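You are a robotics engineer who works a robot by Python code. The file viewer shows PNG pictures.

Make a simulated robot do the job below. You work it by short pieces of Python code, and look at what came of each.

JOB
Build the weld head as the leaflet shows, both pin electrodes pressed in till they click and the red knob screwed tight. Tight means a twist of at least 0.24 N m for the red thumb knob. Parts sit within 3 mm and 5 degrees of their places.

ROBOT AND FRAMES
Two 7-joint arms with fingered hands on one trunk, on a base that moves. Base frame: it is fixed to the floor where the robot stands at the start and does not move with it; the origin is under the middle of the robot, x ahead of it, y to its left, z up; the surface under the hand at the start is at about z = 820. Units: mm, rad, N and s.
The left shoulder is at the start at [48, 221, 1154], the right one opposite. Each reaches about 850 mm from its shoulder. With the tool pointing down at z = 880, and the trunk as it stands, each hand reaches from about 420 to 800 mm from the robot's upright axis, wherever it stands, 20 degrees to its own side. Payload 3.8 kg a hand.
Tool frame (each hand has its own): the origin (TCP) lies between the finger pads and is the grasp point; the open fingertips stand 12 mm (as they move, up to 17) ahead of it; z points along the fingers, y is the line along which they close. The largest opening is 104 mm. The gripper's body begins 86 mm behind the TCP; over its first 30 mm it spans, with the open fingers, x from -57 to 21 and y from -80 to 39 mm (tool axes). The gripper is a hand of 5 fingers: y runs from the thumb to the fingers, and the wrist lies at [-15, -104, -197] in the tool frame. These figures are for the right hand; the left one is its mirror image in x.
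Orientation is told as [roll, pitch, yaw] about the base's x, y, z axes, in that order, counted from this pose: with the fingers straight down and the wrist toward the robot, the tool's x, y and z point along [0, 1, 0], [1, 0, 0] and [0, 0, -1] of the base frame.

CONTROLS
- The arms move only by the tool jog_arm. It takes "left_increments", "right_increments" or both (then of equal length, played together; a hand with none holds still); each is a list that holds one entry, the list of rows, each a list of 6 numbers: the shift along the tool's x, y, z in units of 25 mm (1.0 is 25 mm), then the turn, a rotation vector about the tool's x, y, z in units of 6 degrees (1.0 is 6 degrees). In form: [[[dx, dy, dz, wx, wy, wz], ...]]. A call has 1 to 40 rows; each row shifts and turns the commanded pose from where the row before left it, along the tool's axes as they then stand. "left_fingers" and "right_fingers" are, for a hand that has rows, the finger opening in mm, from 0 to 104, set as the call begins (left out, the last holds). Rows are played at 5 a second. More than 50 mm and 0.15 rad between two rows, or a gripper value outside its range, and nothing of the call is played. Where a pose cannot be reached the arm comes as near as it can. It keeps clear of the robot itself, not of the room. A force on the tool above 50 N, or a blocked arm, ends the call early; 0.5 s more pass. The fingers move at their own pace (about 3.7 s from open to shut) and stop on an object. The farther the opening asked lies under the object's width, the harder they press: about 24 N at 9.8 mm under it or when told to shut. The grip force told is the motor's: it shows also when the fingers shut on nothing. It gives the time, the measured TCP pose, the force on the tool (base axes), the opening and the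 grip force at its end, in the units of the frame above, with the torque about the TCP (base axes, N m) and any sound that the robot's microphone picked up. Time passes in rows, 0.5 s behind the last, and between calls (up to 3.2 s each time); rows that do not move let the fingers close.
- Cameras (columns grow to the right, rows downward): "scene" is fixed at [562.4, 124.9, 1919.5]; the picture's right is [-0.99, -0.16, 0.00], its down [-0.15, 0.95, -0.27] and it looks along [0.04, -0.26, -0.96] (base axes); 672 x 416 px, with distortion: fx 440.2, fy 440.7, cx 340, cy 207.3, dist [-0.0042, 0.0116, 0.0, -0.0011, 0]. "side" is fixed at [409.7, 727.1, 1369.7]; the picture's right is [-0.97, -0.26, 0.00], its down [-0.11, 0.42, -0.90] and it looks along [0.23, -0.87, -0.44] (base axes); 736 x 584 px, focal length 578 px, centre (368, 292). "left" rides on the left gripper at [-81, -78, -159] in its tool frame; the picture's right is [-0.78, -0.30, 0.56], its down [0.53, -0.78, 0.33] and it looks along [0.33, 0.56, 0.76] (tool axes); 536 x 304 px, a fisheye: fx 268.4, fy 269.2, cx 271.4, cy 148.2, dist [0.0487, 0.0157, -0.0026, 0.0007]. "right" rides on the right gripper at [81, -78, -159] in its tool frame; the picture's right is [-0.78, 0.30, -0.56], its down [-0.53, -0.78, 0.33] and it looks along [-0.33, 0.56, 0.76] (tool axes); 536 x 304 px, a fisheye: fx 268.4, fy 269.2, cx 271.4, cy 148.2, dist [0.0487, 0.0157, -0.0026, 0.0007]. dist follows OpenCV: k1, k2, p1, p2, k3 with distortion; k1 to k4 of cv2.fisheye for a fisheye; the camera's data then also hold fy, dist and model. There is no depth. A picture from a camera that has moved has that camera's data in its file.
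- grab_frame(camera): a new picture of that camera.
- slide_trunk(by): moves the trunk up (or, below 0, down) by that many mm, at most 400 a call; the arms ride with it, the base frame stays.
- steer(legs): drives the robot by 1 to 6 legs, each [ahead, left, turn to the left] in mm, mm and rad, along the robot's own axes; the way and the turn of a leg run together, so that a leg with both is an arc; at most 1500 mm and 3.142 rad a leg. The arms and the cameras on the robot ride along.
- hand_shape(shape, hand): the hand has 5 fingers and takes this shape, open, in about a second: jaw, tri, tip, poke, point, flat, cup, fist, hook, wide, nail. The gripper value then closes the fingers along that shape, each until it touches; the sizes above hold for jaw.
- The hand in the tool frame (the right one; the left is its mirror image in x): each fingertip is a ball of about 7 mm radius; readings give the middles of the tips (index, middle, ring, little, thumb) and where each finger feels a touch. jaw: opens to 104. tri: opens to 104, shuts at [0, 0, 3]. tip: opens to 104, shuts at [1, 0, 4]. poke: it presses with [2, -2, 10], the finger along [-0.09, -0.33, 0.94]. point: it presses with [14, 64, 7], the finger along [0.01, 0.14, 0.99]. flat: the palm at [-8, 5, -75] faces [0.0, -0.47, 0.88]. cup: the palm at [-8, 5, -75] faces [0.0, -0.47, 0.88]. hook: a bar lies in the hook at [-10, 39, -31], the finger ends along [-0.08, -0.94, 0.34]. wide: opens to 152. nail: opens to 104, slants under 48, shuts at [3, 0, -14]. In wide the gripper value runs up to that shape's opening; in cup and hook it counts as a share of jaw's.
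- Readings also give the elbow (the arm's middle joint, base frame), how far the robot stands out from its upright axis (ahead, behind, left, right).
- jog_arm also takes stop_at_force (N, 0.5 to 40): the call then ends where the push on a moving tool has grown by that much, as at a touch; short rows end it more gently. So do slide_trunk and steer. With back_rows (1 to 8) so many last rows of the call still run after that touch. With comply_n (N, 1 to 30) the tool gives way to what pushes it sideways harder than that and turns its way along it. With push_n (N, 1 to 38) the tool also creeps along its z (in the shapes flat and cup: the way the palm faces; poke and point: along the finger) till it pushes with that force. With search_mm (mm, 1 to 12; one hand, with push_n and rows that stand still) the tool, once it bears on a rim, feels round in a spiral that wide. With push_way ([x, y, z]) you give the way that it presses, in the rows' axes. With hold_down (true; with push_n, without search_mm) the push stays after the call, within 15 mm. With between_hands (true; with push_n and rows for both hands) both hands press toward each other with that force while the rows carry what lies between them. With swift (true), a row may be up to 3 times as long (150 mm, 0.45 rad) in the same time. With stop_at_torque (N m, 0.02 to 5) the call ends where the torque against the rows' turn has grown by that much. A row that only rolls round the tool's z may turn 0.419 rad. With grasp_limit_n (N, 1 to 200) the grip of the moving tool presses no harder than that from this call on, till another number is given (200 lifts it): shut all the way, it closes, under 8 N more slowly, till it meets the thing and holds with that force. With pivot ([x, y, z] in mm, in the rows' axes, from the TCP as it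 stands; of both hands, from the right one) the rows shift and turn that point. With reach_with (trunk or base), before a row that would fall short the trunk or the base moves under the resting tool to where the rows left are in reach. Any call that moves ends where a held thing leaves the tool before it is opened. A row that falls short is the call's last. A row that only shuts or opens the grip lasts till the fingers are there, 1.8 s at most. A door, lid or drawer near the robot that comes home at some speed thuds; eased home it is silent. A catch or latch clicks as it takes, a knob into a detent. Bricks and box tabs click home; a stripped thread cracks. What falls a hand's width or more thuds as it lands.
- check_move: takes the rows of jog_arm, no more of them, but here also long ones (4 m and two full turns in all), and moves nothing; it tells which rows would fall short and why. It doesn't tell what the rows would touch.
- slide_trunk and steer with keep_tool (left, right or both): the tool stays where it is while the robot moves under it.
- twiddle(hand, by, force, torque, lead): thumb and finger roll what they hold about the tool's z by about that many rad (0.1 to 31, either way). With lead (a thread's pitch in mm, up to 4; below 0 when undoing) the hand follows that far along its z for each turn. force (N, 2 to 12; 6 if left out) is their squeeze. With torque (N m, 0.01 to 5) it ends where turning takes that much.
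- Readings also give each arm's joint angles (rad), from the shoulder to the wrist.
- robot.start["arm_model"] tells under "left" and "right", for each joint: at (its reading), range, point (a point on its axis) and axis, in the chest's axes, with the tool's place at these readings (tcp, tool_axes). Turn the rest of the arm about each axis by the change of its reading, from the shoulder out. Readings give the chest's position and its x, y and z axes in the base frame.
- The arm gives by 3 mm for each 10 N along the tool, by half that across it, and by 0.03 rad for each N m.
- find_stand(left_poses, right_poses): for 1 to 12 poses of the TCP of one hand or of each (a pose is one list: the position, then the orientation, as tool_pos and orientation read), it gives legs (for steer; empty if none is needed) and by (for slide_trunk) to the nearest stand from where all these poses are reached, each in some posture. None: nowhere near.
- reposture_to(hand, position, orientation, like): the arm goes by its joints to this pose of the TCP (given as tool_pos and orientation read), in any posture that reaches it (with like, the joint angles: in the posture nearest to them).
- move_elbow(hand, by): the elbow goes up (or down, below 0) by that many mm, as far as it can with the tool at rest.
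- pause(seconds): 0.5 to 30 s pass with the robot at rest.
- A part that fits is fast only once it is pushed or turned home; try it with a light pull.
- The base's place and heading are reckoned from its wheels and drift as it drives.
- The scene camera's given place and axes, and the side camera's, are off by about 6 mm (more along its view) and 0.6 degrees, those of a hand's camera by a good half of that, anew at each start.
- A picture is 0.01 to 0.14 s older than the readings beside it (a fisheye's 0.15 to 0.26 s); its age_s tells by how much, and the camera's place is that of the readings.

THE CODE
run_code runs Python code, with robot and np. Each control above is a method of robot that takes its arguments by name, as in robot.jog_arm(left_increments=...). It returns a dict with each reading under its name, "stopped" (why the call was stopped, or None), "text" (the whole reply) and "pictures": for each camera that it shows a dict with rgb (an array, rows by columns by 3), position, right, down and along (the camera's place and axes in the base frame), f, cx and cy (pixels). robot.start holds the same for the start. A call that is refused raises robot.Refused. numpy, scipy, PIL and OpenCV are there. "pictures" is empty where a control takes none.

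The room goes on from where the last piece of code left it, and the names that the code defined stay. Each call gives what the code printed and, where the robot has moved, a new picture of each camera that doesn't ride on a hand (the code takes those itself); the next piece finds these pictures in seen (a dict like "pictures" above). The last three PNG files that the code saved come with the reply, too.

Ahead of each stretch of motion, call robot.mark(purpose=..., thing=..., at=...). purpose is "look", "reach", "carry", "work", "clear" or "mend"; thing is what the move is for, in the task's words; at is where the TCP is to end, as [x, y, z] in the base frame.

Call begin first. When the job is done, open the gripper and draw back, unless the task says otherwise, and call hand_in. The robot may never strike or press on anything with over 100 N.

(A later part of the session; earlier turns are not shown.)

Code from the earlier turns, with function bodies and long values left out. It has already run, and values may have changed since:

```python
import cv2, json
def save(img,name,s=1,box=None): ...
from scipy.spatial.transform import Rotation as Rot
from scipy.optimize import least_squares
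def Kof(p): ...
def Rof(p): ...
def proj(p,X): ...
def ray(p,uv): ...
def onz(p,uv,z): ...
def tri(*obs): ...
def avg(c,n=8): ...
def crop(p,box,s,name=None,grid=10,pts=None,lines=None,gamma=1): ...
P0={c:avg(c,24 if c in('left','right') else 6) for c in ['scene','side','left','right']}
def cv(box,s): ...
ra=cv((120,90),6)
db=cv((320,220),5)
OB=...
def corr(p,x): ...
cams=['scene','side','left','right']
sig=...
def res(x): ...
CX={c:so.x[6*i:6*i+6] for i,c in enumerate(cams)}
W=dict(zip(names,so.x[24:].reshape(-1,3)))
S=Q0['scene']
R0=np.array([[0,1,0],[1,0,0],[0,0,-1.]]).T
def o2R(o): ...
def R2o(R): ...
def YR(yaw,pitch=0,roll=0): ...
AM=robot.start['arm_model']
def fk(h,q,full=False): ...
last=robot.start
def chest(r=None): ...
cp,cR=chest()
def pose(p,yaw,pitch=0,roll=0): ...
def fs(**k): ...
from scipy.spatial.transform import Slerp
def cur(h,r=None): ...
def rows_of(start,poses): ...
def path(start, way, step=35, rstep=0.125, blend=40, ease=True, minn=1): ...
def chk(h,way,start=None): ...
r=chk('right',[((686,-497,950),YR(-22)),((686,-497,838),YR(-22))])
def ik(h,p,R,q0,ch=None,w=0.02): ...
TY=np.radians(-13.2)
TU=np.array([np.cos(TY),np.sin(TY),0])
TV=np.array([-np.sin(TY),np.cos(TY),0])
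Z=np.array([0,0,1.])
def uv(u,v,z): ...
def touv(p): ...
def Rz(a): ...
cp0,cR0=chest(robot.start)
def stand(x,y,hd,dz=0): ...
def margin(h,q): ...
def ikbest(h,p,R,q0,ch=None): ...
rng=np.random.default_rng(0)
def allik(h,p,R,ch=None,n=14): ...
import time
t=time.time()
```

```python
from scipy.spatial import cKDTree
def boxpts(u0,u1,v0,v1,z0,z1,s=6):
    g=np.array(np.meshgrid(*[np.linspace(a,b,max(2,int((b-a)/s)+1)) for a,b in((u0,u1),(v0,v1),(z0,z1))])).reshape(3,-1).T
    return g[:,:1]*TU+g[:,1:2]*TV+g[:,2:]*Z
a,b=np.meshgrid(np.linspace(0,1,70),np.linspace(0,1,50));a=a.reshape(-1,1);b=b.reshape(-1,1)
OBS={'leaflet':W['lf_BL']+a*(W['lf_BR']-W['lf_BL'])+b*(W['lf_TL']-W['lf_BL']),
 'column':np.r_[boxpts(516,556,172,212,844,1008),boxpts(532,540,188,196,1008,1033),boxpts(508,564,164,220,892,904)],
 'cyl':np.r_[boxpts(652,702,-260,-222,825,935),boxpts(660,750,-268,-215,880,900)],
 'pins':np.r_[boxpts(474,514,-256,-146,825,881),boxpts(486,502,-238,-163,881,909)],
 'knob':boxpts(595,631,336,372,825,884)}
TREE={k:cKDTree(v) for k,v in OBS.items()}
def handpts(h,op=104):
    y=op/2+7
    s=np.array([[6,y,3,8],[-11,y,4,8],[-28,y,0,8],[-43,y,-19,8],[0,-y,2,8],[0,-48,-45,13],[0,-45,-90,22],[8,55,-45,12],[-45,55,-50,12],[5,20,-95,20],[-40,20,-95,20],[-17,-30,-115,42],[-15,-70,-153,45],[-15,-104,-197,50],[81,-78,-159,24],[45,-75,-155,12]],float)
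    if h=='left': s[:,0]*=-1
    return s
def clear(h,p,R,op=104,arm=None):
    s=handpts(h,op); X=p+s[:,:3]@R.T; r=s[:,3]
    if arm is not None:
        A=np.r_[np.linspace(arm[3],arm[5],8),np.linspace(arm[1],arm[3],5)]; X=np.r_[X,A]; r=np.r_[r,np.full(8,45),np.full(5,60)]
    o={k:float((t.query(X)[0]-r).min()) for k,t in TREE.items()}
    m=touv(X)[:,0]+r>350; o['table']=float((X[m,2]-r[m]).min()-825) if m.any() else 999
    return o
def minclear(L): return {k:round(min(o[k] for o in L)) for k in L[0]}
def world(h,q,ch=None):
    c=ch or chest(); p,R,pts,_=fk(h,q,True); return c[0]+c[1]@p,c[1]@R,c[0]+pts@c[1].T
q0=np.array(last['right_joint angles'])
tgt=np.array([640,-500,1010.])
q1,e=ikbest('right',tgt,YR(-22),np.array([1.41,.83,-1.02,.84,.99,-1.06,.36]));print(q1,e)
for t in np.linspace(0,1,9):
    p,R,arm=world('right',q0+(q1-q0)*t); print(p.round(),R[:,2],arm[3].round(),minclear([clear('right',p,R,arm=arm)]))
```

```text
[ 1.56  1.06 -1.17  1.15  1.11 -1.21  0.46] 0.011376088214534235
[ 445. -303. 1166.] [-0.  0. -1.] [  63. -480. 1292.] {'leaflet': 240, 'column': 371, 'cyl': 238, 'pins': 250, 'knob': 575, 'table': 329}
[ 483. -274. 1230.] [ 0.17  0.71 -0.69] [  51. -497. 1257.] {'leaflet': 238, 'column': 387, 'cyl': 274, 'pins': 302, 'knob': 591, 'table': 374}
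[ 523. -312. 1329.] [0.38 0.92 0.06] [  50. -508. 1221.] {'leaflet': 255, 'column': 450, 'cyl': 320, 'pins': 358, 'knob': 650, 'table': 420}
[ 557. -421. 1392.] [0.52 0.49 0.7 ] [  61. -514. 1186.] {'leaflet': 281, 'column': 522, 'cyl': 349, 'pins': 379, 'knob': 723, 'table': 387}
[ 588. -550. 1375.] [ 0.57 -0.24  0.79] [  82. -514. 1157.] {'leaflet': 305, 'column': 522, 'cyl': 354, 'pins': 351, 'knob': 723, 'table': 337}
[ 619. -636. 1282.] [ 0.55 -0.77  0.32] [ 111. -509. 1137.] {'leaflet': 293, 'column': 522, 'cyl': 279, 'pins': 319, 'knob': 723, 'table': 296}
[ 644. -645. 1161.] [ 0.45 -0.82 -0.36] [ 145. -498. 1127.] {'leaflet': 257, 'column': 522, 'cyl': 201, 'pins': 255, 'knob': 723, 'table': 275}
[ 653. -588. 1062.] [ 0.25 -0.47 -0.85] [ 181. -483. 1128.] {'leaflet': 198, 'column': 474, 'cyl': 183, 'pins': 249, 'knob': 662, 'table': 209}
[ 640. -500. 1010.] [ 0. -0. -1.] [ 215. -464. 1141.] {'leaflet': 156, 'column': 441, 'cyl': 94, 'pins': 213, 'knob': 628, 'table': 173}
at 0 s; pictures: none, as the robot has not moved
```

```python
LOG=[]
def show(r,h=None):
    global last
    last=r; LOG.append(r)
    print('t',r['time_s'],'stopped:',r['stopped'])
    for hh in ([h] if h else ['left','right']):
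        print(' ',hh,np.array(r[hh+'_tool_pos']),np.degrees(r[hh+'_orientation']),'F',r[hh+'_wrist_force'],'T',r[hh+'_wrist_torque'],'w',r[hh+'_grip_width'],'gf',r[hh+'_gripper_force'],'q',np.array(r[hh+'_joint angles']))
    for k in r:
        if k not in robot.start and k!='pictures': print('  ',k,':',r[k])
    return r
robot.mark(purpose='reach',thing='copper block (lower electrode)',at=[686,-497,838])
show(robot.hand_shape(shape='tri',hand='right'),'right'); print(last['right_fingertips'])
try:
    show(robot.reposture_to(hand='right',position=tgt.tolist(),orientation=[0,0,float(np.radians(-22))],like=q1.tolist()))
    print(last['text'])
except robot.Refused as e: print('refused',e)
R1=avg('right',24); save(R1,'r.png',2.5)
```

```text
t 0.9 stopped: None
  right [ 446.2 -302.1 1166.9] [ 0.06 -0.06 -0.06] F [0.0, 1.0, 0.5] T [-0.04, 0.01, 0.01] w 102.4 gf 0.0 q [ 0.23  2.02  0.38  2.05 -1.32  1.21 -2.5 ]
[[7.3, 57.7, 3.9], [-8.9, 59.3, 3.9], [-24.7, -7.0, -49.6], [-35.5, -9.6, -54.6], [0.0, -59.0, 1.9]]
t 4.6 stopped: None
  left [ 521.3  184.9 1100. ] [-0.06 -0.06  0.  ] F [0.3, -0.5, 0.4] T [-0.01, 0.0, 0.0] w 103.7 gf 0.0 q [ 1.17  0.55 -0.44  1.96  0.72 -2.01  0.63]
  right [ 640.8 -500.3 1009.8] [ -0.11  -0.06 -22.12] F [-0.4, 0.0, 0.1] T [-0.03, 0.03, 0.0] w 102.0 gf 0.2 q [ 1.52  1.05 -1.1   1.15  1.08 -1.22  0.45]
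time_s: 4.6
left_tool_pos: [521.3, 184.9, 1100.0]
left_orientation: [-0.001, -0.001, 0.0]
left_wrist_force: [0.3, -0.5, 0.4]
left_wrist_torque: [-0.01, 0.0, 0.0]
left_grip_width: 103.7
left_gripper_force: 0.0
left_shape: jaw
left_fingertips: [[-6.2, 58.7, 3.7], [11.8, 59.7, 4.1], [28.1, 60.6, 0.8], [43.4, 56.7, -19.4], [-0.2, -59.1, 1.9]]
left_joint angles: [1.168, 0.552, -0.436, 1.955, 0.723, -2.007, 0.627]
left_elbow: [281.4, 364.1, 1044.9]
right_tool_pos: [640.8, -500.3, 1009.8]
right_orientation: [-0.002, -0.001, -0.386]
right_wrist_force: [-0.4, 0.0, 0.1]
right_wrist_torque: [-0.03, 0.03, 0.0]
right_grip_width: 102.0
right_gripper_force: 0.2
right_shape: tri
right_fingertips: [[7.3, 57.7, 3.9], [-8.9, 59.3, 3.9], [-25.5, -7.7, -55.1], [-35.9, -7.9, -61.6], [0.0, -59.9, 2.1]]
right_joint angles: [1.517, 1.047, -1.098, 1.145, 1.079, -1.223, 0.45]
right_elbow: [219.9, -459.2, 1134.0]
trunk travel left (down, up): [-231.0, 225.0]
robot x, y, heading: [-0.3, -1.2, -0.001]
stands out: [711.0, 316.0, 439.0, 566.0]
chest position: [9.0, -1.5, 1158.4]
chest axes: [[0.991, 0.0, -0.1335], [0.0, 1.0, 0.0001], [0.1335, -0.0001, 0.991]]
at 5 s; pictures: scene, side, r.png
```

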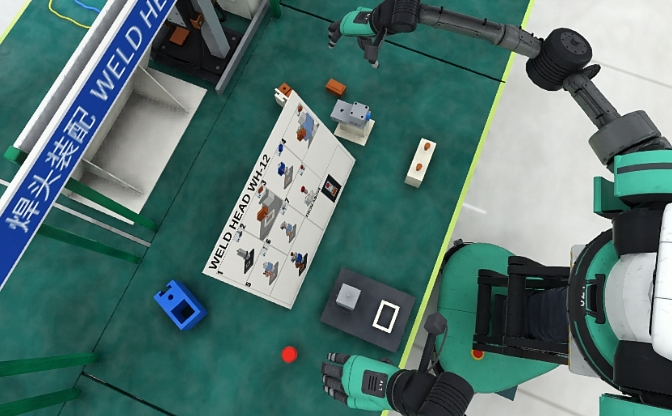

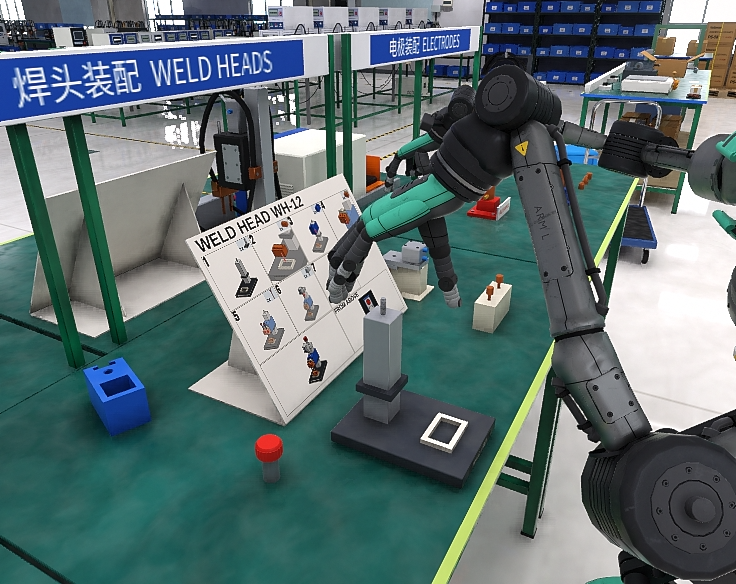

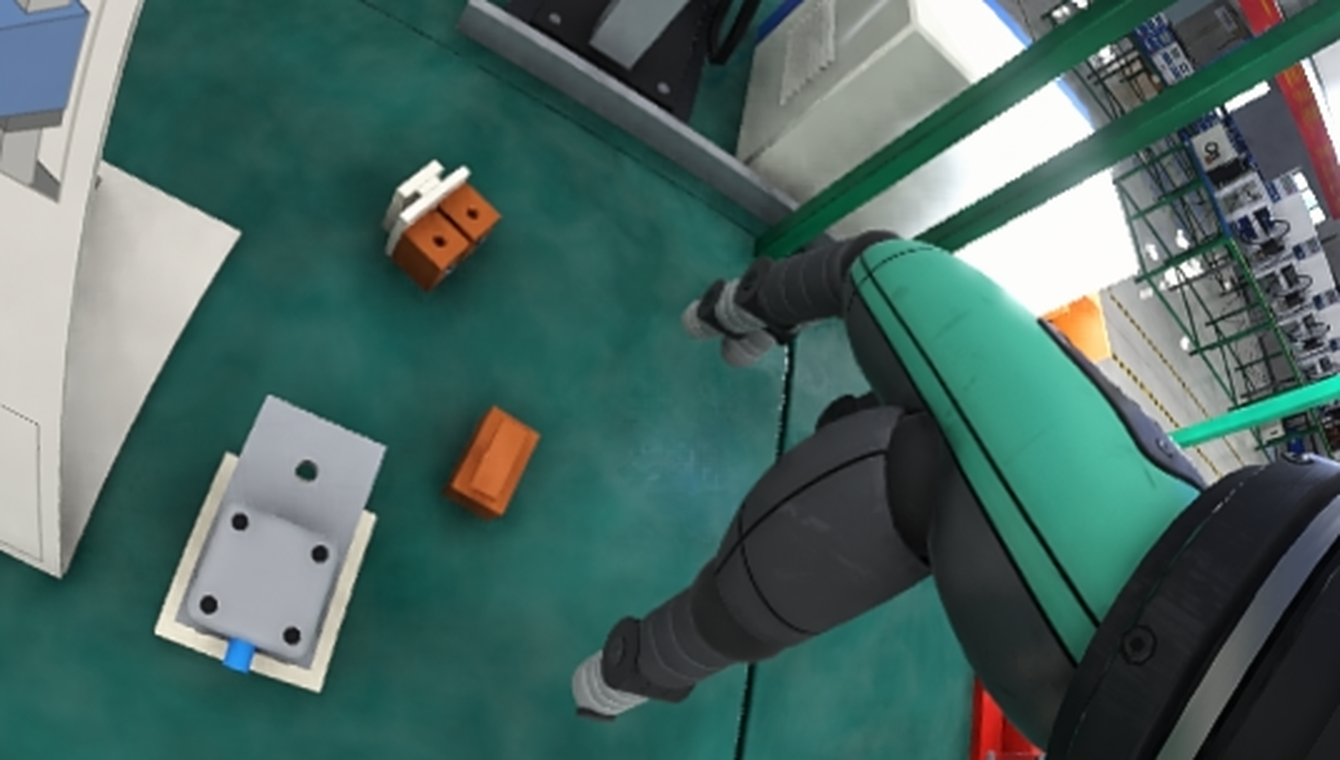

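```python
R1['tool']=cur('right'); R1['tips']=np.array(last['right_fingertips'])
crop(R1,(145,55,225,125),14,'a.png',grid=5,gamma=.8)
crop(R1,(170,155,225,215),16,'b.png',grid=5,gamma=.8)
crop(R1,(15,150,165,285),8,'c.png',grid=10)
print({k:v for k,v in R1.items() if k!='rgb'})
```

```text
{'position': array([ 598.5, -394.7, 1168.7]), 'right': array([-0.02, -0.83,  0.56]), 'down': array([-0.92, -0.2 , -0.33]), 'along': array([ 0.39, -0.52, -0.76]), 'f': 268.4, 'cx': 271.4, 'cy': 148.2, 'fy': 269.2, 'dist': array([ 0.05,  0.02, -0.  ,  0.  ]), 'model': 'fisheye', 'age_s': 0.196, 'sd': np.float64(4.058334022003364), 'tool': (array([ 640.8, -500.3, 1009.8]), array([[ 0.38,  0.93,  0.  ],
       [ 0.93, -0.38, -0.  ],
       [-0.  ,  0.  , -1.  ]])), 'tips': array([[  7.3,  57.7,   3.9],
       [ -8.9,  59.3,   3.9],
       [-25.5,  -7.7, -55.1],
       [-35.9,  -7.9, -61.6],
       [  0. , -59.9,   2.1]])}
at 5 s; pictures: a.png, b.png, c.png
```

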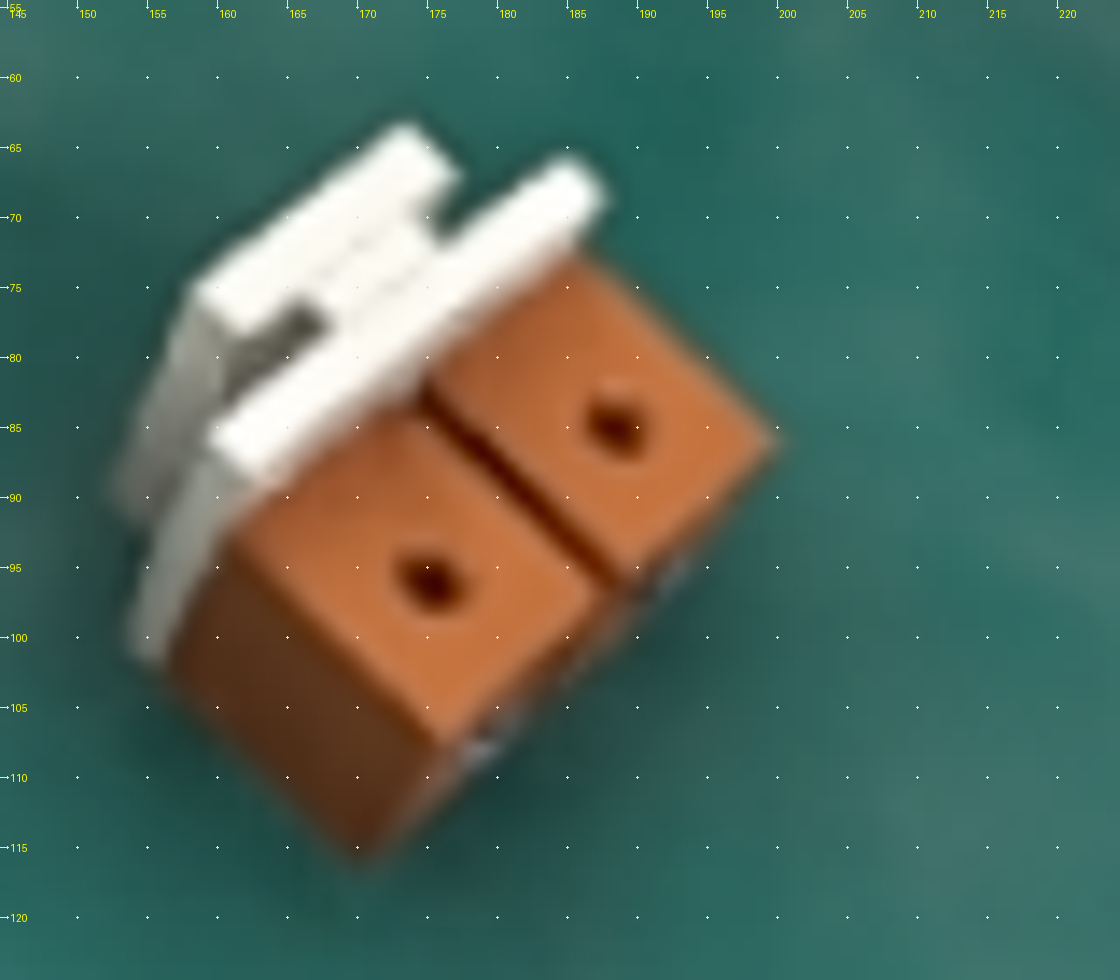

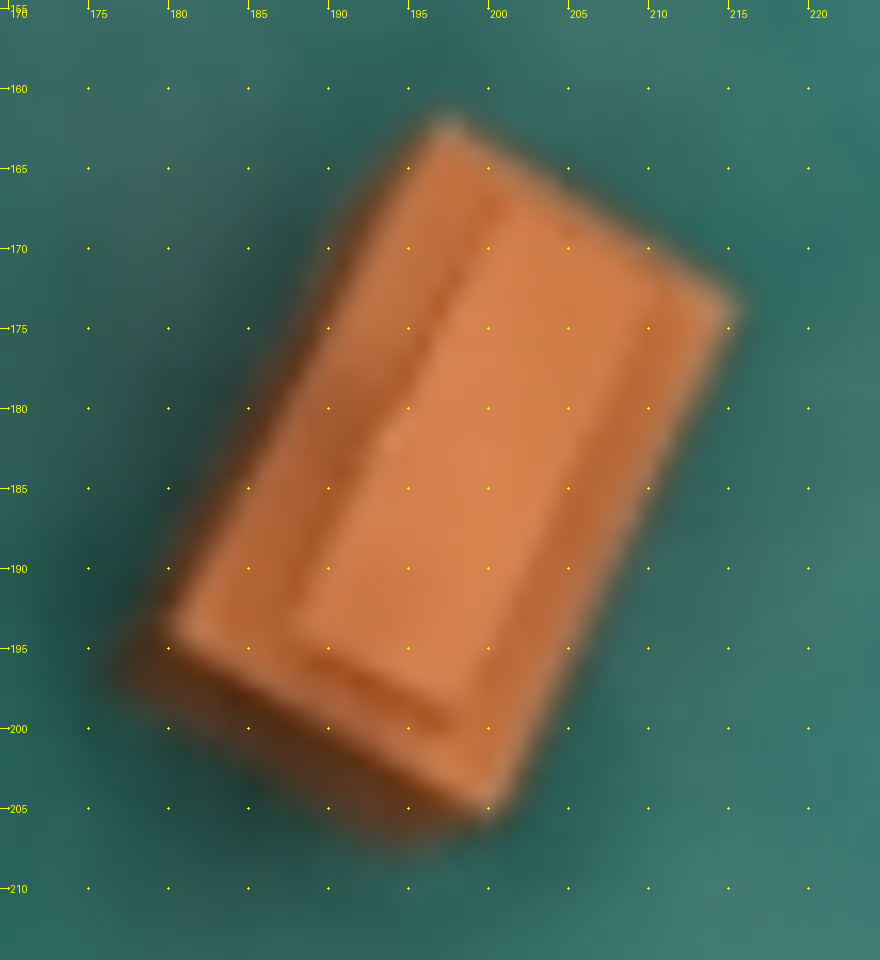

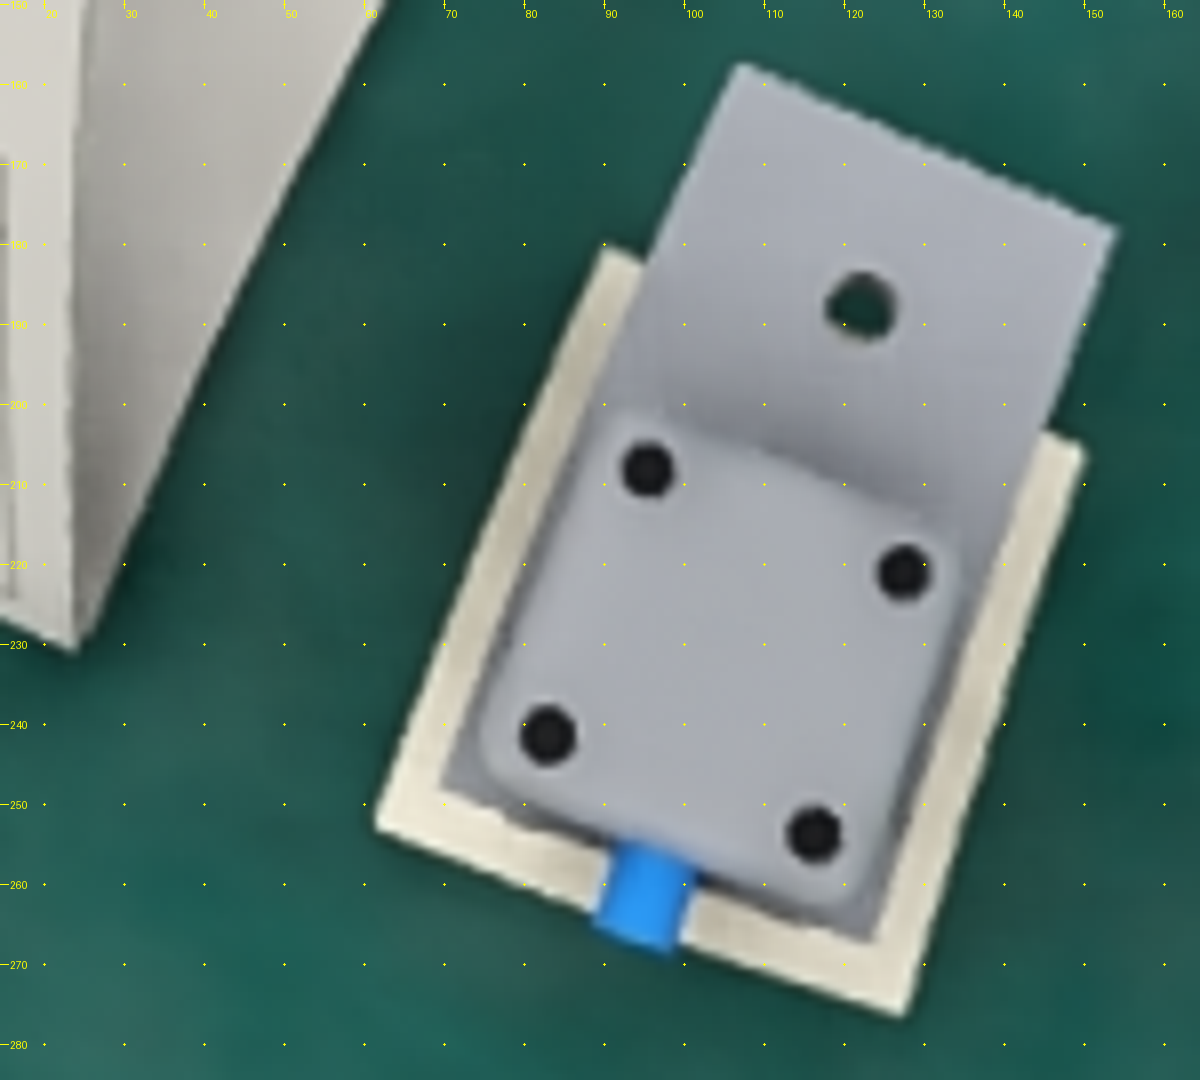

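```python
ha=cv((145,55),14); hb=cv((170,155),16); hc=cv((15,150),8); sc=cv((265,70),16); rb=cv((268,155),24)
def add(n,**k): OB.setdefault(n,{}).update(k)
add('cy_hole',R1=hc(862,307));add('cy_sFL',R1=hc(648,469.5));add('cy_sFR',R1=hc(903.5,572));add('cy_sNL',R1=hc(548,735.5));add('cy_sNR',R1=hc(814,834.5))
add('cp_FL',R1=hc(736,60));add('cp_FR',R1=hc(1121,229));add('st_NL',R1=hc(372,829));add('st_NR',R1=hc(906,1019));add('lf_BR',R1=hc(74,654))
add('st_FL',R1=hc(603,245),right=ra(706,365))
add('cp_NL',R1=hc(438,790),side=db(497,227))
OB['cu_FR']=dict(scene=sc(1058,128),right=rb(732,418),R1=hb(745,303))
add('cu_FL',scene=sc(965,262),right=rb(553,188),R1=hb(440,110))
add('cu_NL',scene=sc(1215,405),right=rb(280,468),R1=hb(168,635))
add('cu_NR',scene=sc(1307,265),right=rb(464,722),R1=hb(497,826))
add('cu_NRb',right=rb(355,760),R1=hb(405,868))
add('cu_NLb',right=rb(165,530),R1=hb(98,680),scene=sc(1205,462))
add('ho_h2',scene=sc(311,295),R1=ha(615,428))
add('ho_c2',scene=sc(311,195),R1=ha(785,440))
add('ho_T2',scene=sc(146,405),R1=ha(407,118))
add('ho_T1',scene=sc(288,512),R1=ha(189,291))
add('ho_P2',scene=sc(178,283),R1=ha(611,198))
add('ho_P2b',scene=sc(148,312),R1=ha(568,152))
VIEW={c:(c,P0[c]) for c in cams}; VIEW['R1']=('right',R1)
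def BA(extra=None):
    global W,CX,Q
    names=list(OB); vs=list(VIEW); hv=[v for v in vs if VIEW[v][0] in('left','right')]
    X0=np.array([W[n] if n in W else tri(*[(VIEW[c][1],u) for c,u in OB[n].items()])[0] for n in names])
    n0=24+6*len(hv)
    IDX={v:[j for j,n in enumerate(names) if v in OB[n]] for v in vs}; U={v:np.array([OB[names[j]][v] for j in IDX[v]]) for v in vs}
    def cam(x,v):
        i=cams.index(VIEW[v][0]); e=x[6*i:6*i+6].copy()
        if v in hv: k=24+6*hv.index(v); e+=x[k:k+6]
        return corr(VIEW[v][1],e)
    def res(x):
        r=[x[6*i:6*i+6]/sig[c] for i,c in enumerate(cams)]; X=x[n0:].reshape(-1,3)
        r.append((x[24:n0].reshape(-1,6)/[.3,.3,.3,.001,.001,.001]).ravel())
        for v in vs: r.append(((proj(cam(x,v),X[IDX[v]])-U[v])/.3).ravel())
        w=dict(zip(names,X))
        for g,s in LEVEL: z=np.array([w[n][2] for n in g]); r.append((z-z.mean())/s)
        return np.concatenate(r)
    so=least_squares(res,np.r_[np.concatenate([CX[c] for c in cams]),np.zeros(n0-24),X0.ravel()],loss='soft_l1',f_scale=2,x_scale='jac')
    CX={c:so.x[6*i:6*i+6] for i,c in enumerate(cams)}
    for c in cams: print(c,CX[c][:3],np.degrees(CX[c][3:]))
    Q={v:cam(so.x,v) for v in vs}; W=dict(zip(names,so.x[n0:].reshape(-1,3))); print('cost',so.cost)
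LEVEL=[(['pl_FR','pl_FL','pl_NR','pl_NL'],.1),(['fr_FR','fr_FL','fr_NR','fr_NL'],.1),(['co_FR','co_FL','co_NR','co_NL'],.1),(['lf_BL','lf_BR'],.2),(['lf_TL','lf_TR'],.2),(['bl_1','bl_2','bl_3','bl_4'],.1),(['rk_FR','rk_FL','rk_NR','rk_NL'],.1),(['bl_3b','bl_4b','rk_NLb','rk_FLb','cu_NRb','cu_NLb'],.3),(['cu_FR','cu_FL','cu_NR','cu_NL'],.1),(['ho_T1','ho_T2','ho_P2','ho_P2b'],.1),(['ho_h2','ho_c2'],.1),(['cp_FL','cp_FR','cp_NL','cy_hole'],.1),(['cy_sFL','cy_sFR','cy_sNL','cy_sNR'],.1),(['pin1','pin2'],.1)]
BA()
for n in W: print(n,W[n].round(1),touv(W[n])[:2].round(1),round(max(np.abs(proj(Q[c],W[n])[0]-u).max() for c,u in OB[n].items()),1))
```

```text
scene [-1.45  1.42 -9.59] [ 0.15  0.49 -0.21]
side [ 0.83  0.5  -5.65] [-0.12  0.02  0.09]
left [-0.1  -2.22 -1.77] [ 0.38 -0.08 -0.27]
right [-1.68  4.18 -1.06] [-0.03 -0.42 -0.05]
cost 75.10295766384479
pl_FR [592.8 -14.  840.9] [580.3 121.7] 0.4
pl_FL [624.2 121.1 840.9] [580.  260.4] 0.6
pl_NR [403.7  30.5 840.9] [386.1 121.9] 0.5
pl_NL [435.  165.9 840.9] [385.6 260.8] 0.3
fr_FR [483.9  49.7 849.7] [459.7 158.9] 0.2
fr_NR [440.   60.  849.7] [414.7 158.9] 0.4
fr_NL [454.9 124.1 849.6] [414.5 224.7] 0.1
fr_FL [499.5 113.8 849.6] [460.3 224.9] 0.3
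co_FR [ 579.5   40.3 1005.8] [555.  171.5] 0.1
co_NR [ 541.9   49.5 1005.7] [516.3 171.9] 1.0
co_NL [ 551.    87.6 1005.8] [516.5 211.1] 0.3
co_FL [ 588.8   78.7 1005.8] [555.2 211. ] 0.2
stud [ 565.2   64.2 1030.7] [535.6 191.6] 0.2
lf_BL [699.  106.7 827.4] [656.1 263.5] 0.3
lf_BR [ 600.2 -303.1  827.5] [ 653.6 -158. ] 0.2
lf_TR [ 748.  -339.4 1087.8] [ 805.7 -159.6] 0.4
lf_TL [ 847.3   70.  1087.9] [809.  261.7] 0.2
bl_1 [1016.8  129.6  881.9] [960.3 358.3] 0.5
bl_2 [981.4  83.3 882. ] [936.4 305.2] 0.5
bl_3 [899.2 145.  881.9] [842.3 346.5] 0.3
bl_4 [933.7 191.3 881.9] [865.4 399.5] 0.6
bl_3b [899.4 145.7 822.6] [842.4 347.3] 0.6
bl_4b [933.6 192.1 822.6] [865.1 400.2] 0.2
knob [678.3 205.5 880.8] [613.4 355. ] 0.2
rk_FL [ 465.6 -262.   878.4] [ 513.1 -148.7] 0.3
rk_NL [ 426.2 -253.   878.4] [ 472.7 -149. ] 0.1
rk_NR [ 399.8 -360.6  878.4] [ 471.6 -259.8] 0.3
rk_FR [ 439.3 -370.1  878.4] [ 512.2 -260. ] 0.2
rk_NLb [ 426.3 -253.2  822.5] [ 472.8 -149.1] 0.4
rk_FLb [ 464.9 -262.   822.5] [ 512.4 -149. ] 0.2
pin1 [ 439.8 -281.6  905.4] [ 492.5 -173.7] 0.4
pin2 [ 425.8 -340.1  905.5] [ 492.2 -233.9] 0.4
cy_hole [ 653.3 -405.6  897.2] [ 728.7 -245.7] 0.4
cy_sFL [ 625.4 -384.5  931.9] [ 696.7 -231.6] 0.1
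cy_sNL [ 598.1 -378.1  931.9] [ 668.6 -231.5] 0.2
cy_sNR [ 591.5 -405.3  931.9] [ 668.4 -259.5] 0.2
cy_sFR [ 618.9 -411.9  931.9] [ 696.6 -259.7] 0.1
st_NL [ 583.3 -347.6  825.8] [ 647.3 -205.3] 0.5
st_NR [ 564.6 -425.7  824.3] [ 646.9 -285.5] 0.4
cp_FL [ 680.7 -385.4  897.3] [ 750.7 -219.7] 0.3
cp_FR [ 668.4 -436.6  897.2] [ 750.4 -272.4] 0.5
cu_FR [ 703.7 -526.5  843.7] [ 805.3 -351.9] 0.2
st_FL [ 671.6 -368.3  824.8] [ 737.9 -205.2] 0.2
cp_NL [ 590.9 -364.2  897.3] [ 658.4 -219.7] 0.5
cu_FL [ 715.4 -498.2  843.6] [ 810.2 -321.6] 0.2
cu_NL [ 668.5 -478.8  843.6] [ 760.2 -313.5] 0.3
cu_NR [ 656.7 -507.   843.6] [ 755.1 -343.6] 0.3
cu_NRb [ 656.7 -506.7  822.6] [ 755.  -343.3] 0.6
cu_NLb [ 668.9 -479.   822.6] [ 760.6 -313.6] 0.4
ho_h2 [ 822.7 -470.2  852.8] [ 908.4 -269.9] 0.2
ho_c2 [ 827.3 -488.6  852.8] [ 917.  -286.7] 0.2
ho_T2 [ 845.2 -440.8  861.9] [ 923.5 -236.2] 0.1
ho_T1 [ 817.  -423.8  861.9] [ 892.2 -226. ] 0.2
ho_P2 [ 843.7 -463.6  861.9] [ 927.3 -258.6] 0.1
ho_P2b [ 847.7 -458.   861.9] [ 929.9 -252.4] 0.1
at 5 s; pictures: none, as the robot has not moved
```

```python
def jog(h,poses,fingers=None,still=0,start=None,pre=0,**k):
    rows=[[0.]*6]*pre+rows_of(start or cur(h),poses)+[[0.]*6]*still
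    a={h+'_increments':[rows]}
    if fingers is not None: a[h+'_fingers']=fingers
    return show(robot.jog_arm(**a,**k),h)
def go(h,way,fingers=None,step=35,rstep=.125,blend=40,still=0,minn=1,dry=False,force=False,**k):
    ps=path(cur(h),way,step,rstep,blend,minn=minn)
    r=robot.check_move(**{h+'_increments':[rows_of(cur(h),ps)]})
    bad=any('fall short' in x for x in r)
    if bad or dry: print(len(ps),'rows;',r['text'])
    if dry or (bad and not force): return None
    return jog(h,ps,fingers,still,**k)
def shot(h,n=None):
    p=avg(h,n or {'right':24,'left':10}.get(h,4))
    if h in('left','right'): p['tool']=cur(h); p['tips']=np.array(last[h+'_fingertips'])
    q=corr(p,CX[h]); q['raw']=p; return q
go('right',[((686,-502.5,915),YR(-22.5)),((686,-502.5,872),YR(-22.5))],fingers=74)
print(last['right_fingertips'])
R2=shot('right'); save(R2,'r.png',2)
crop(R2,(180,120,300,260),8,'a.png',pts=[W[n] for n in W if n[:2]=='cu'])
```

```text
t 6.3 stopped: None
  right [ 682.6 -504.   871.3] [  0.11   0.17 -22.4 ] F [0.2, 0.1, -0.2] T [-0.02, 0.0, 0.01] w 73.4 gf 0.0 q [ 1.34  0.82 -1.1   0.76  1.04 -0.92  0.36]
   right joints allow a turn about the tool's z of : [0.698, -0.349]
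[[8.5, 43.5, 4.1], [-9.6, 44.3, 3.5], [-25.5, -7.7, -55.1], [-37.5, -8.1, -61.8], [-0.5, -45.5, 3.0]]
at 6 s; pictures: scene, side, r.png, a.png
```

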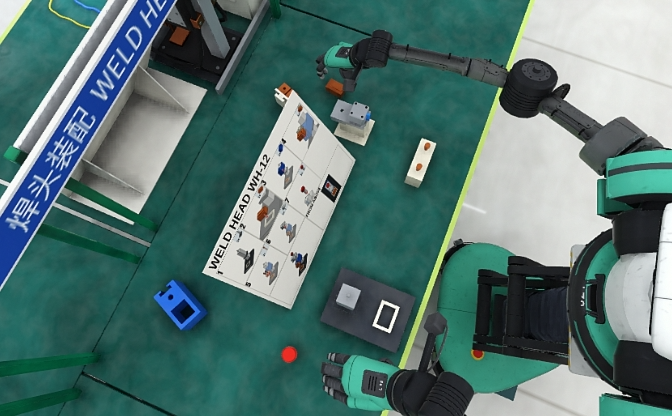

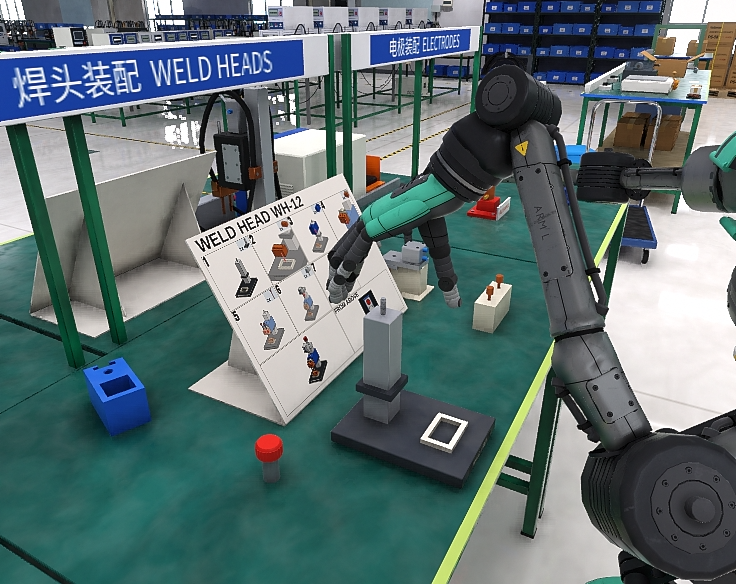

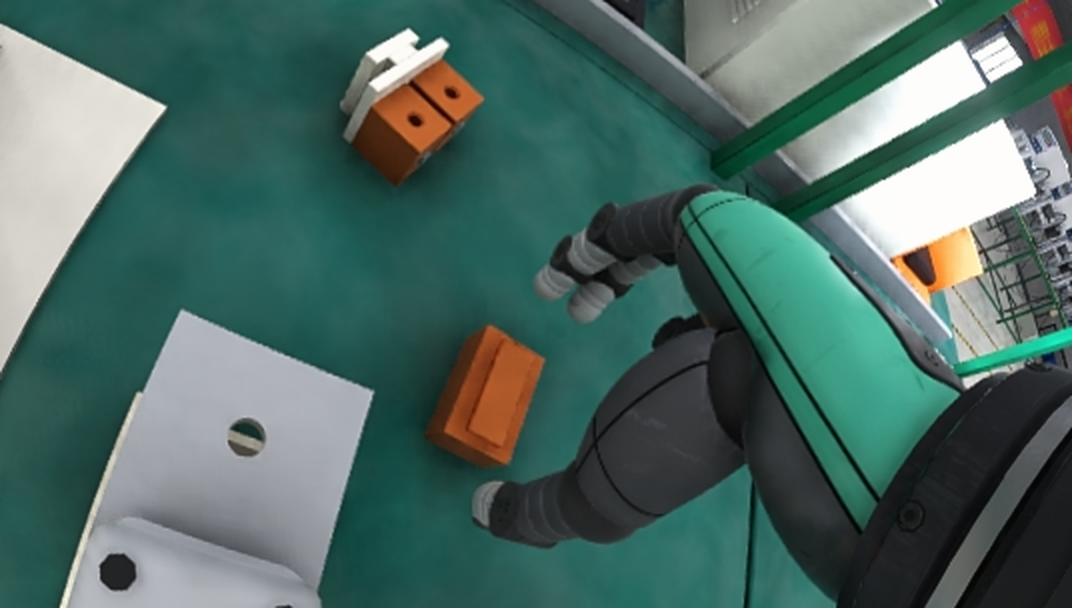

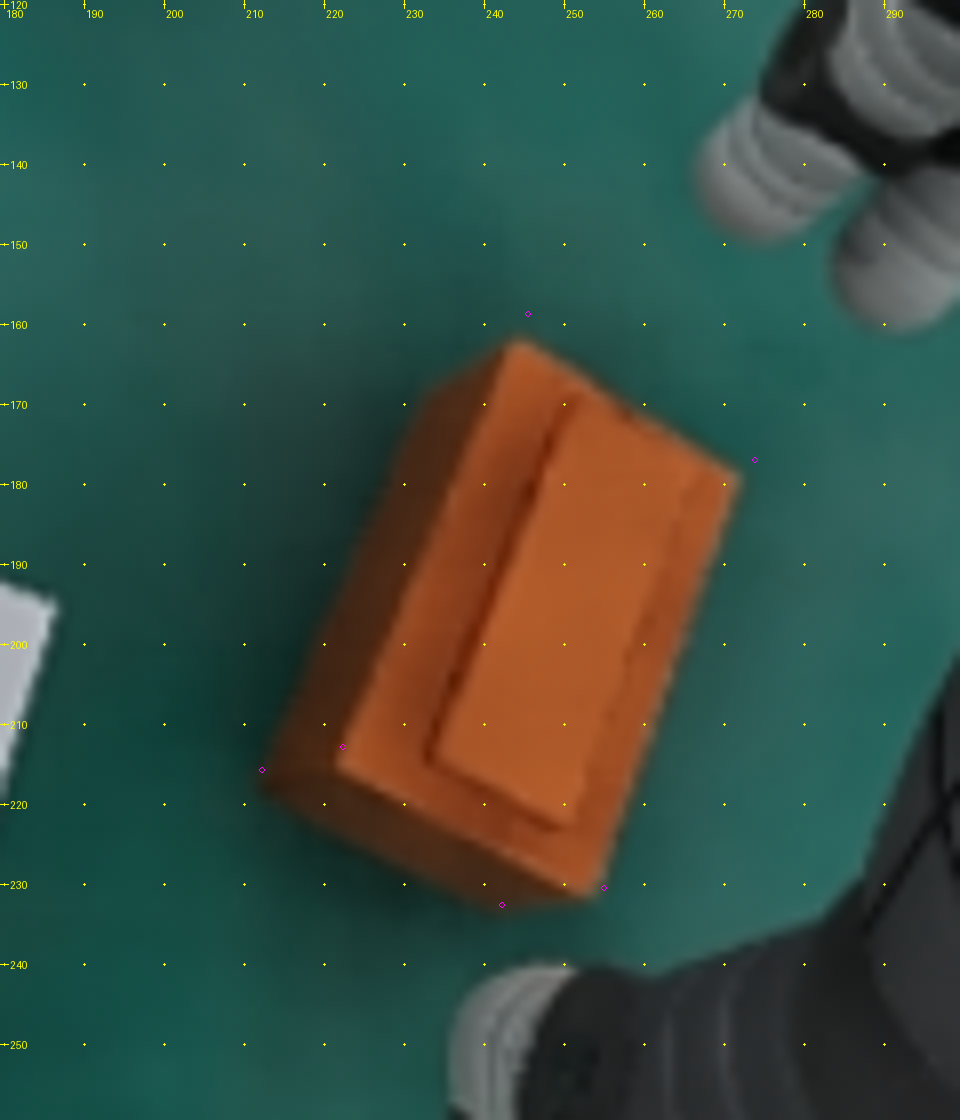

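```python
r=robot.grab_frame(camera='right'); print(r.keys()); print(r['text'])
def cam_in_tool(p,tool): return tool[1].T@(p['position']-tool[0]), Rof(p)@tool[1]
for p,t in [(P0['right'],cur('right',robot.start)),(R1,R1['tool']),(R2['raw'],R2['tool']),(r['pictures']['right'],R2['tool']),(P0['left'],cur('left',robot.start))]:
    a,b=cam_in_tool(p,t); print(a,np.array2string(b.ravel(),precision=4))
crop(R2,(160,5,250,100),11,'a.png',gamma=.8,pts=[W[n] for n in W if n[:2]=='ho'])
crop(R2,(20,145,200,304),6,'b.png',pts=[W[n] for n in W if n[:2] in('cy','cp','st')])
```

```text
dict_keys(['stopped', 'text', 'taken', 'pictures'])
taken
[  81.98  -80.02 -158.8 ] [-0.7751  0.2971 -0.5577 -0.5363 -0.776   0.332  -0.3341  0.5564  0.7608]
[  81.59  -78.79 -159.14] [-0.7761  0.2971 -0.5563 -0.5353 -0.7767  0.332  -0.3334  0.5554  0.7618]
[  81.68  -79.12 -158.3 ] [-0.7771  0.297  -0.5549 -0.5348 -0.7765  0.3333 -0.3319  0.5557  0.7623]
[  81.68  -79.12 -158.3 ] [-0.7771  0.297  -0.5549 -0.5348 -0.7765  0.3333 -0.3319  0.5557  0.7623]
[ -81.16  -76.64 -157.9 ] [-0.7756 -0.2954  0.5578  0.5342 -0.778   0.3308  0.3363  0.5545  0.7612]
at 6 s; pictures: a.png, b.png
```

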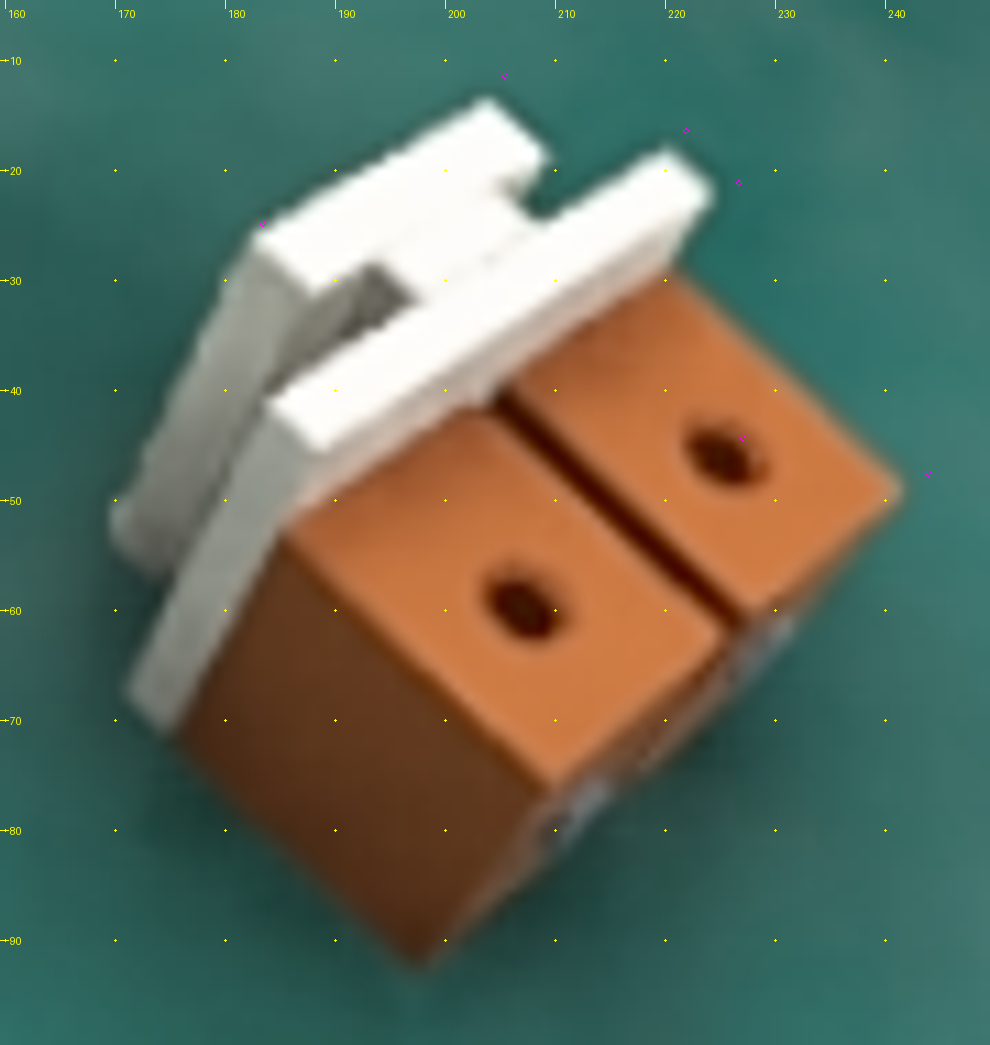

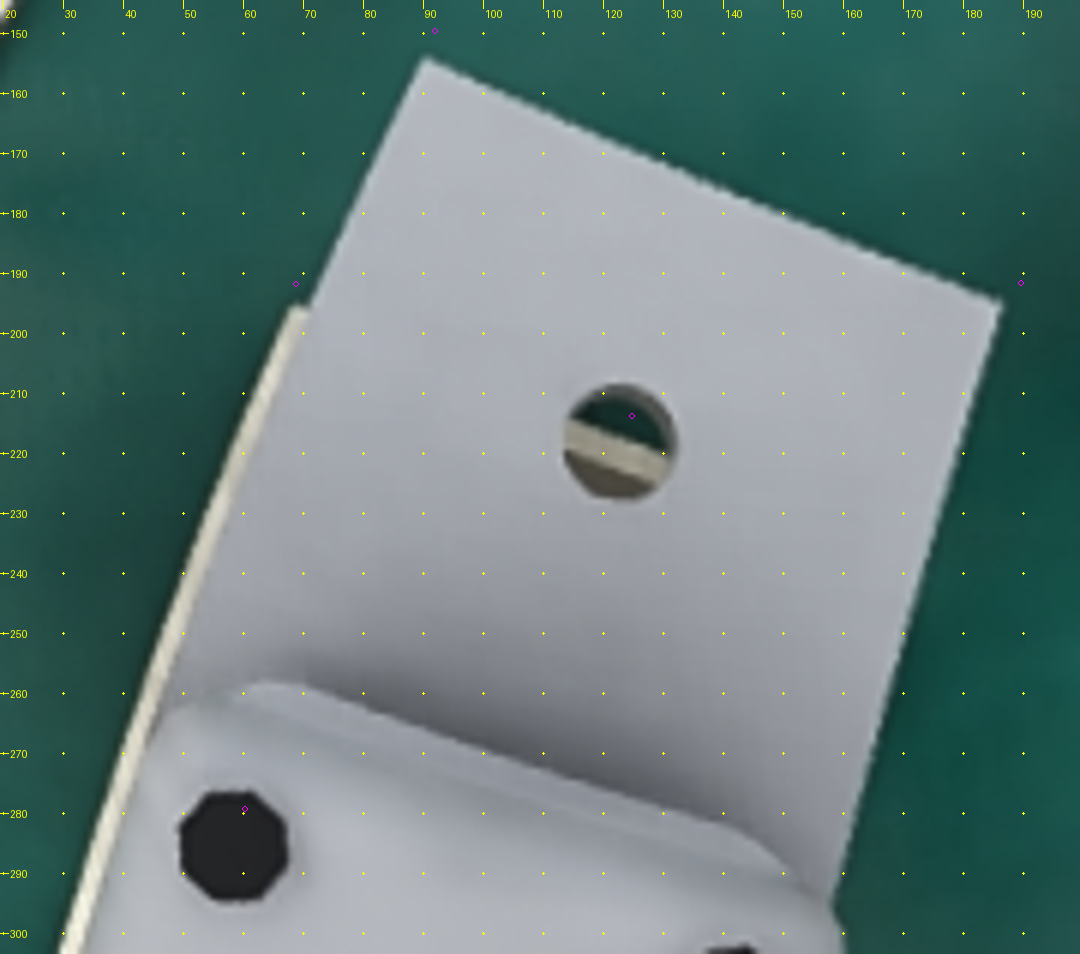

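```python
ia=cv((180,120),8); ib=cv((160,5),11); ic=cv((20,145),6)
for n,u in dict(cu_FL=ia(514,334),cu_FR=ia(745,477),cu_NR=ia(595,900),cu_NL=ia(334,767),cu_NLb=ia(254,789),cu_NRb=ia(497,914),
 ho_h2=ib(724,456),ho_c2=ib(908,488),ho_T2=ib(488,96),ho_T1=ib(249,239),ho_P2=ib(717,194),ho_P2b=ib(668,146),
 cp_FL=ic(425,55),cp_FR=ic(1004,302),cy_hole=ic(620,442),cy_sFL=ic(234,847),st_FL=ic(292,303)).items(): add(n,R2=u)
add('ho_h1',R1=ha(431,581),R2=ib(524,602)); add('ho_c1',R1=ha(440,753),R2=ib(551,797)); add('ho_c1b',R1=ha(360,875),R2=ib(417,975))
add('ho_P1',R1=ha(255,483),R2=ib(318,452)); add('ho_P1b',R1=ha(205,438),R2=ib(264,402)); add('ho_P1bb',R1=ha(124,650),R2=ib(122,695))
add('ho_T2f',R1=ha(464,175),R2=ib(553,157)); add('ho_T1f',R1=ha(243,340),R2=ib(313,299)); add('ho_c1r',R1=ha(222,533),R2=ib(279,525)); add('ho_c2r',R1=ha(575,250),R2=ib(667,266))
LEVEL[9]=(['ho_T1','ho_T2','ho_P2','ho_P2b','ho_P1','ho_P1b','ho_T2f','ho_T1f'],.1); LEVEL[10]=(['ho_h2','ho_c2','ho_h1','ho_c1','ho_c1r','ho_c2r'],.1); LEVEL[7][0].extend(['ho_c1b','ho_P1bb'])
VIEW['R2']=('right',R2['raw'])
import inspect
VS=[1,1,1,.002,.002,.002]
def BA():
    global W,CX,Q
    names=list(OB); vs=list(VIEW); hv=[v for v in vs if VIEW[v][0] in('left','right')]
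    X0=np.array([W[n] if n in W else tri(*[(VIEW[c][1],u) for c,u in OB[n].items()])[0] for n in names])
    n0=24+6*len(hv)
    IDX={v:[j for j,n in enumerate(names) if v in OB[n]] for v in vs}; U={v:np.array([OB[names[j]][v] for j in IDX[v]]) for v in vs}
    def cam(x,v):
        i=cams.index(VIEW[v][0]); e=x[6*i:6*i+6].copy()
        if v in hv: k=24+6*hv.index(v); e+=x[k:k+6]
        return corr(VIEW[v][1],e)
    def res(x):
        r=[x[6*i:6*i+6]/sig[c] for i,c in enumerate(cams)]; X=x[n0:].reshape(-1,3)
        r.append((x[24:n0].reshape(-1,6)/VS).ravel())
        for v in vs: r.append(((proj(cam(x,v),X[IDX[v]])-U[v])/.3).ravel())
        w=dict(zip(names,X))
        for g,s in LEVEL: z=np.array([w[n][2] for n in g]); r.append((z-z.mean())/s)
        return np.concatenate(r)
    so=least_squares(res,np.r_[np.concatenate([CX[c] for c in cams]),np.zeros(n0-24),X0.ravel()],loss='soft_l1',f_scale=2,x_scale='jac')
    CX={c:so.x[6*i:6*i+6] for i,c in enumerate(cams)}
    for c in cams: print(c,CX[c][:3],np.degrees(CX[c][3:]))
    for v,e in zip(hv,so.x[24:n0].reshape(-1,6)): print(' view',v,e[:3]@Rof(VIEW[v][1]),np.degrees(e[3:]))
    Q={v:cam(so.x,v) for v in vs}; W=dict(zip(names,so.x[n0:].reshape(-1,3))); print('cost',so.cost)
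BA()
for n in W:
    if n[:2] in('cu','ho','co','fr','cy'): print(n,W[n].round(1),touv(W[n])[:2].round(1),round(max(np.abs(proj(Q[c],W[n])[0]-u).max() for c,u in OB[n].items()),1))
def circ(c,r,n=None,k=24):
    n=Z if n is None else n/np.linalg.norm(n); a=np.cross(n,[.3,.5,.1]);a/=np.linalg.norm(a);b=np.cross(n,a)
    t=np.linspace(0,2*np.pi,k+1); X=c+r*(np.outer(np.cos(t),a)+np.outer(np.sin(t),b)); return list(zip(X[:-1],X[1:]))
def tipl(q):
    p,R=q['tool']; return sum([circ(p+R@t,7,p+R@t-q['position']) for t in q['tips'][[0,1,4]]],[])
q=corr(R2['raw'],CX['right'])
crop(q,(200,120,320,270),7,'a.png',lines=tipl(q))
crop(R2['raw'],(200,120,320,270),7,'b.png',lines=tipl(R2['raw']))
print(last['chest position'],last['chest axes'],last['robot x, y, heading'])
```

```text
scene [-1.97  1.13 -8.56] [ 0.19  0.48 -0.15]
side [ 1.13  0.25 -4.97] [-0.1   0.06  0.13]
left [-0.06 -2.12 -1.38] [ 0.38 -0.04 -0.22]
right [-1.75  2.67 -0.61] [-0.01 -0.36 -0.04]
 view left [ 0.33 -0.27  0.23] [ 0.08 -0.01 -0.05]
 view right [-0.35 -0.59 -0.39] [-0.01 -0.02  0.05]
 view R1 [-0.92  0.64 -0.47] [-0.05 -0.    0.03]
 view R2 [0.95 0.05 0.45] [ 0.06 -0.05 -0.09]
cost 90.91850010669827
fr_FR [484.1  49.9 849.9] [459.9 159.1] 0.2
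fr_NR [440.3  60.2 849.9] [414.9 159.1] 0.4
fr_NL [455.1 124.2 849.9] [414.7 224.8] 0.1
fr_FL [499.7 114.  849.9] [460.4 225.1] 0.3
co_FR [ 579.7   40.5 1005.8] [555.1 171.8] 0.1
co_NR [ 542.2   49.7 1005.8] [516.5 172.1] 1.0
co_NL [ 551.2   87.7 1005.8] [516.6 211.3] 0.3
co_FL [ 588.9   78.9 1005.8] [555.4 211.3] 0.2
cy_hole [ 653.7 -404.7  897.1] [ 728.9 -244.7] 0.3
cy_sFL [ 625.8 -383.7  931.9] [ 696.9 -230.7] 0.2
cy_sNL [ 598.6 -377.3  931.9] [ 669.  -230.6] 0.2
cy_sNR [ 592.1 -404.5  931.9] [ 668.8 -258.6] 0.1
cy_sFR [ 619.4 -411.   931.9] [ 696.9 -258.7] 0.1
cu_FR [ 704.2 -525.6  843.2] [ 805.6 -350.9] 0.2
cu_FL [ 715.7 -497.   843.2] [ 810.3 -320.5] 0.4
cu_NL [ 669.  -478.   843.2] [ 760.5 -312.6] 0.3
cu_NR [ 657.7 -506.2  843.2] [ 755.9 -342.6] 0.3
cu_NRb [ 657.7 -505.9  822.8] [ 755.9 -342.4] 0.5
cu_NLb [ 669.3 -478.   822.7] [ 760.8 -312.6] 0.5
ho_h2 [ 823.1 -469.   852.4] [ 908.5 -268.7] 0.2
ho_c2 [ 827.8 -487.2  852.4] [ 917.2 -285.3] 0.3
ho_T2 [ 845.4 -439.9  861.6] [ 923.5 -235.3] 0.3
ho_T1 [ 817.8 -423.   861.6] [ 892.8 -225.1] 0.4
ho_P2 [ 844.3 -462.2  861.6] [ 927.5 -257.2] 0.2
ho_P2b [ 848.1 -456.9  861.6] [ 930.  -251.2] 0.1
ho_h1 [ 799.1 -452.9  852.4] [ 881.4 -258.5] 0.1
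ho_c1 [ 780.8 -457.1  852.4] [ 864.5 -266.7] 0.1
ho_c1b [ 781.8 -456.8  822.8] [ 865.5 -266.2] 0.1
ho_P1 [ 798.5 -432.3  861.6] [ 876.1 -238.5] 0.4
ho_P1b [ 801.7 -427.2  861.6] [ 878.1 -232.9] 0.0
ho_P1bb [ 801.  -427.5  822.8] [ 877.4 -233.3] 0.6
ho_T2f [ 840.8 -446.7  861.6] [ 920.6 -242.9] 0.1
ho_T1f [ 813.9 -429.1  861.6] [ 890.4 -231.9] 0.3
ho_c1r [ 798.3 -432.   852.5] [ 875.9 -238.3] 0.3
ho_c2r [ 843.4 -461.6  852.4] [ 926.6 -256.8] 0.0
[9.1, -1.5, 1158.4] [[0.991, 0.0, -0.1336], [0.0, 1.0, 0.0], [0.1336, 0.0, 0.991]] [-0.3, -1.2, -0.001]
at 6 s; pictures: a.png, b.png
```

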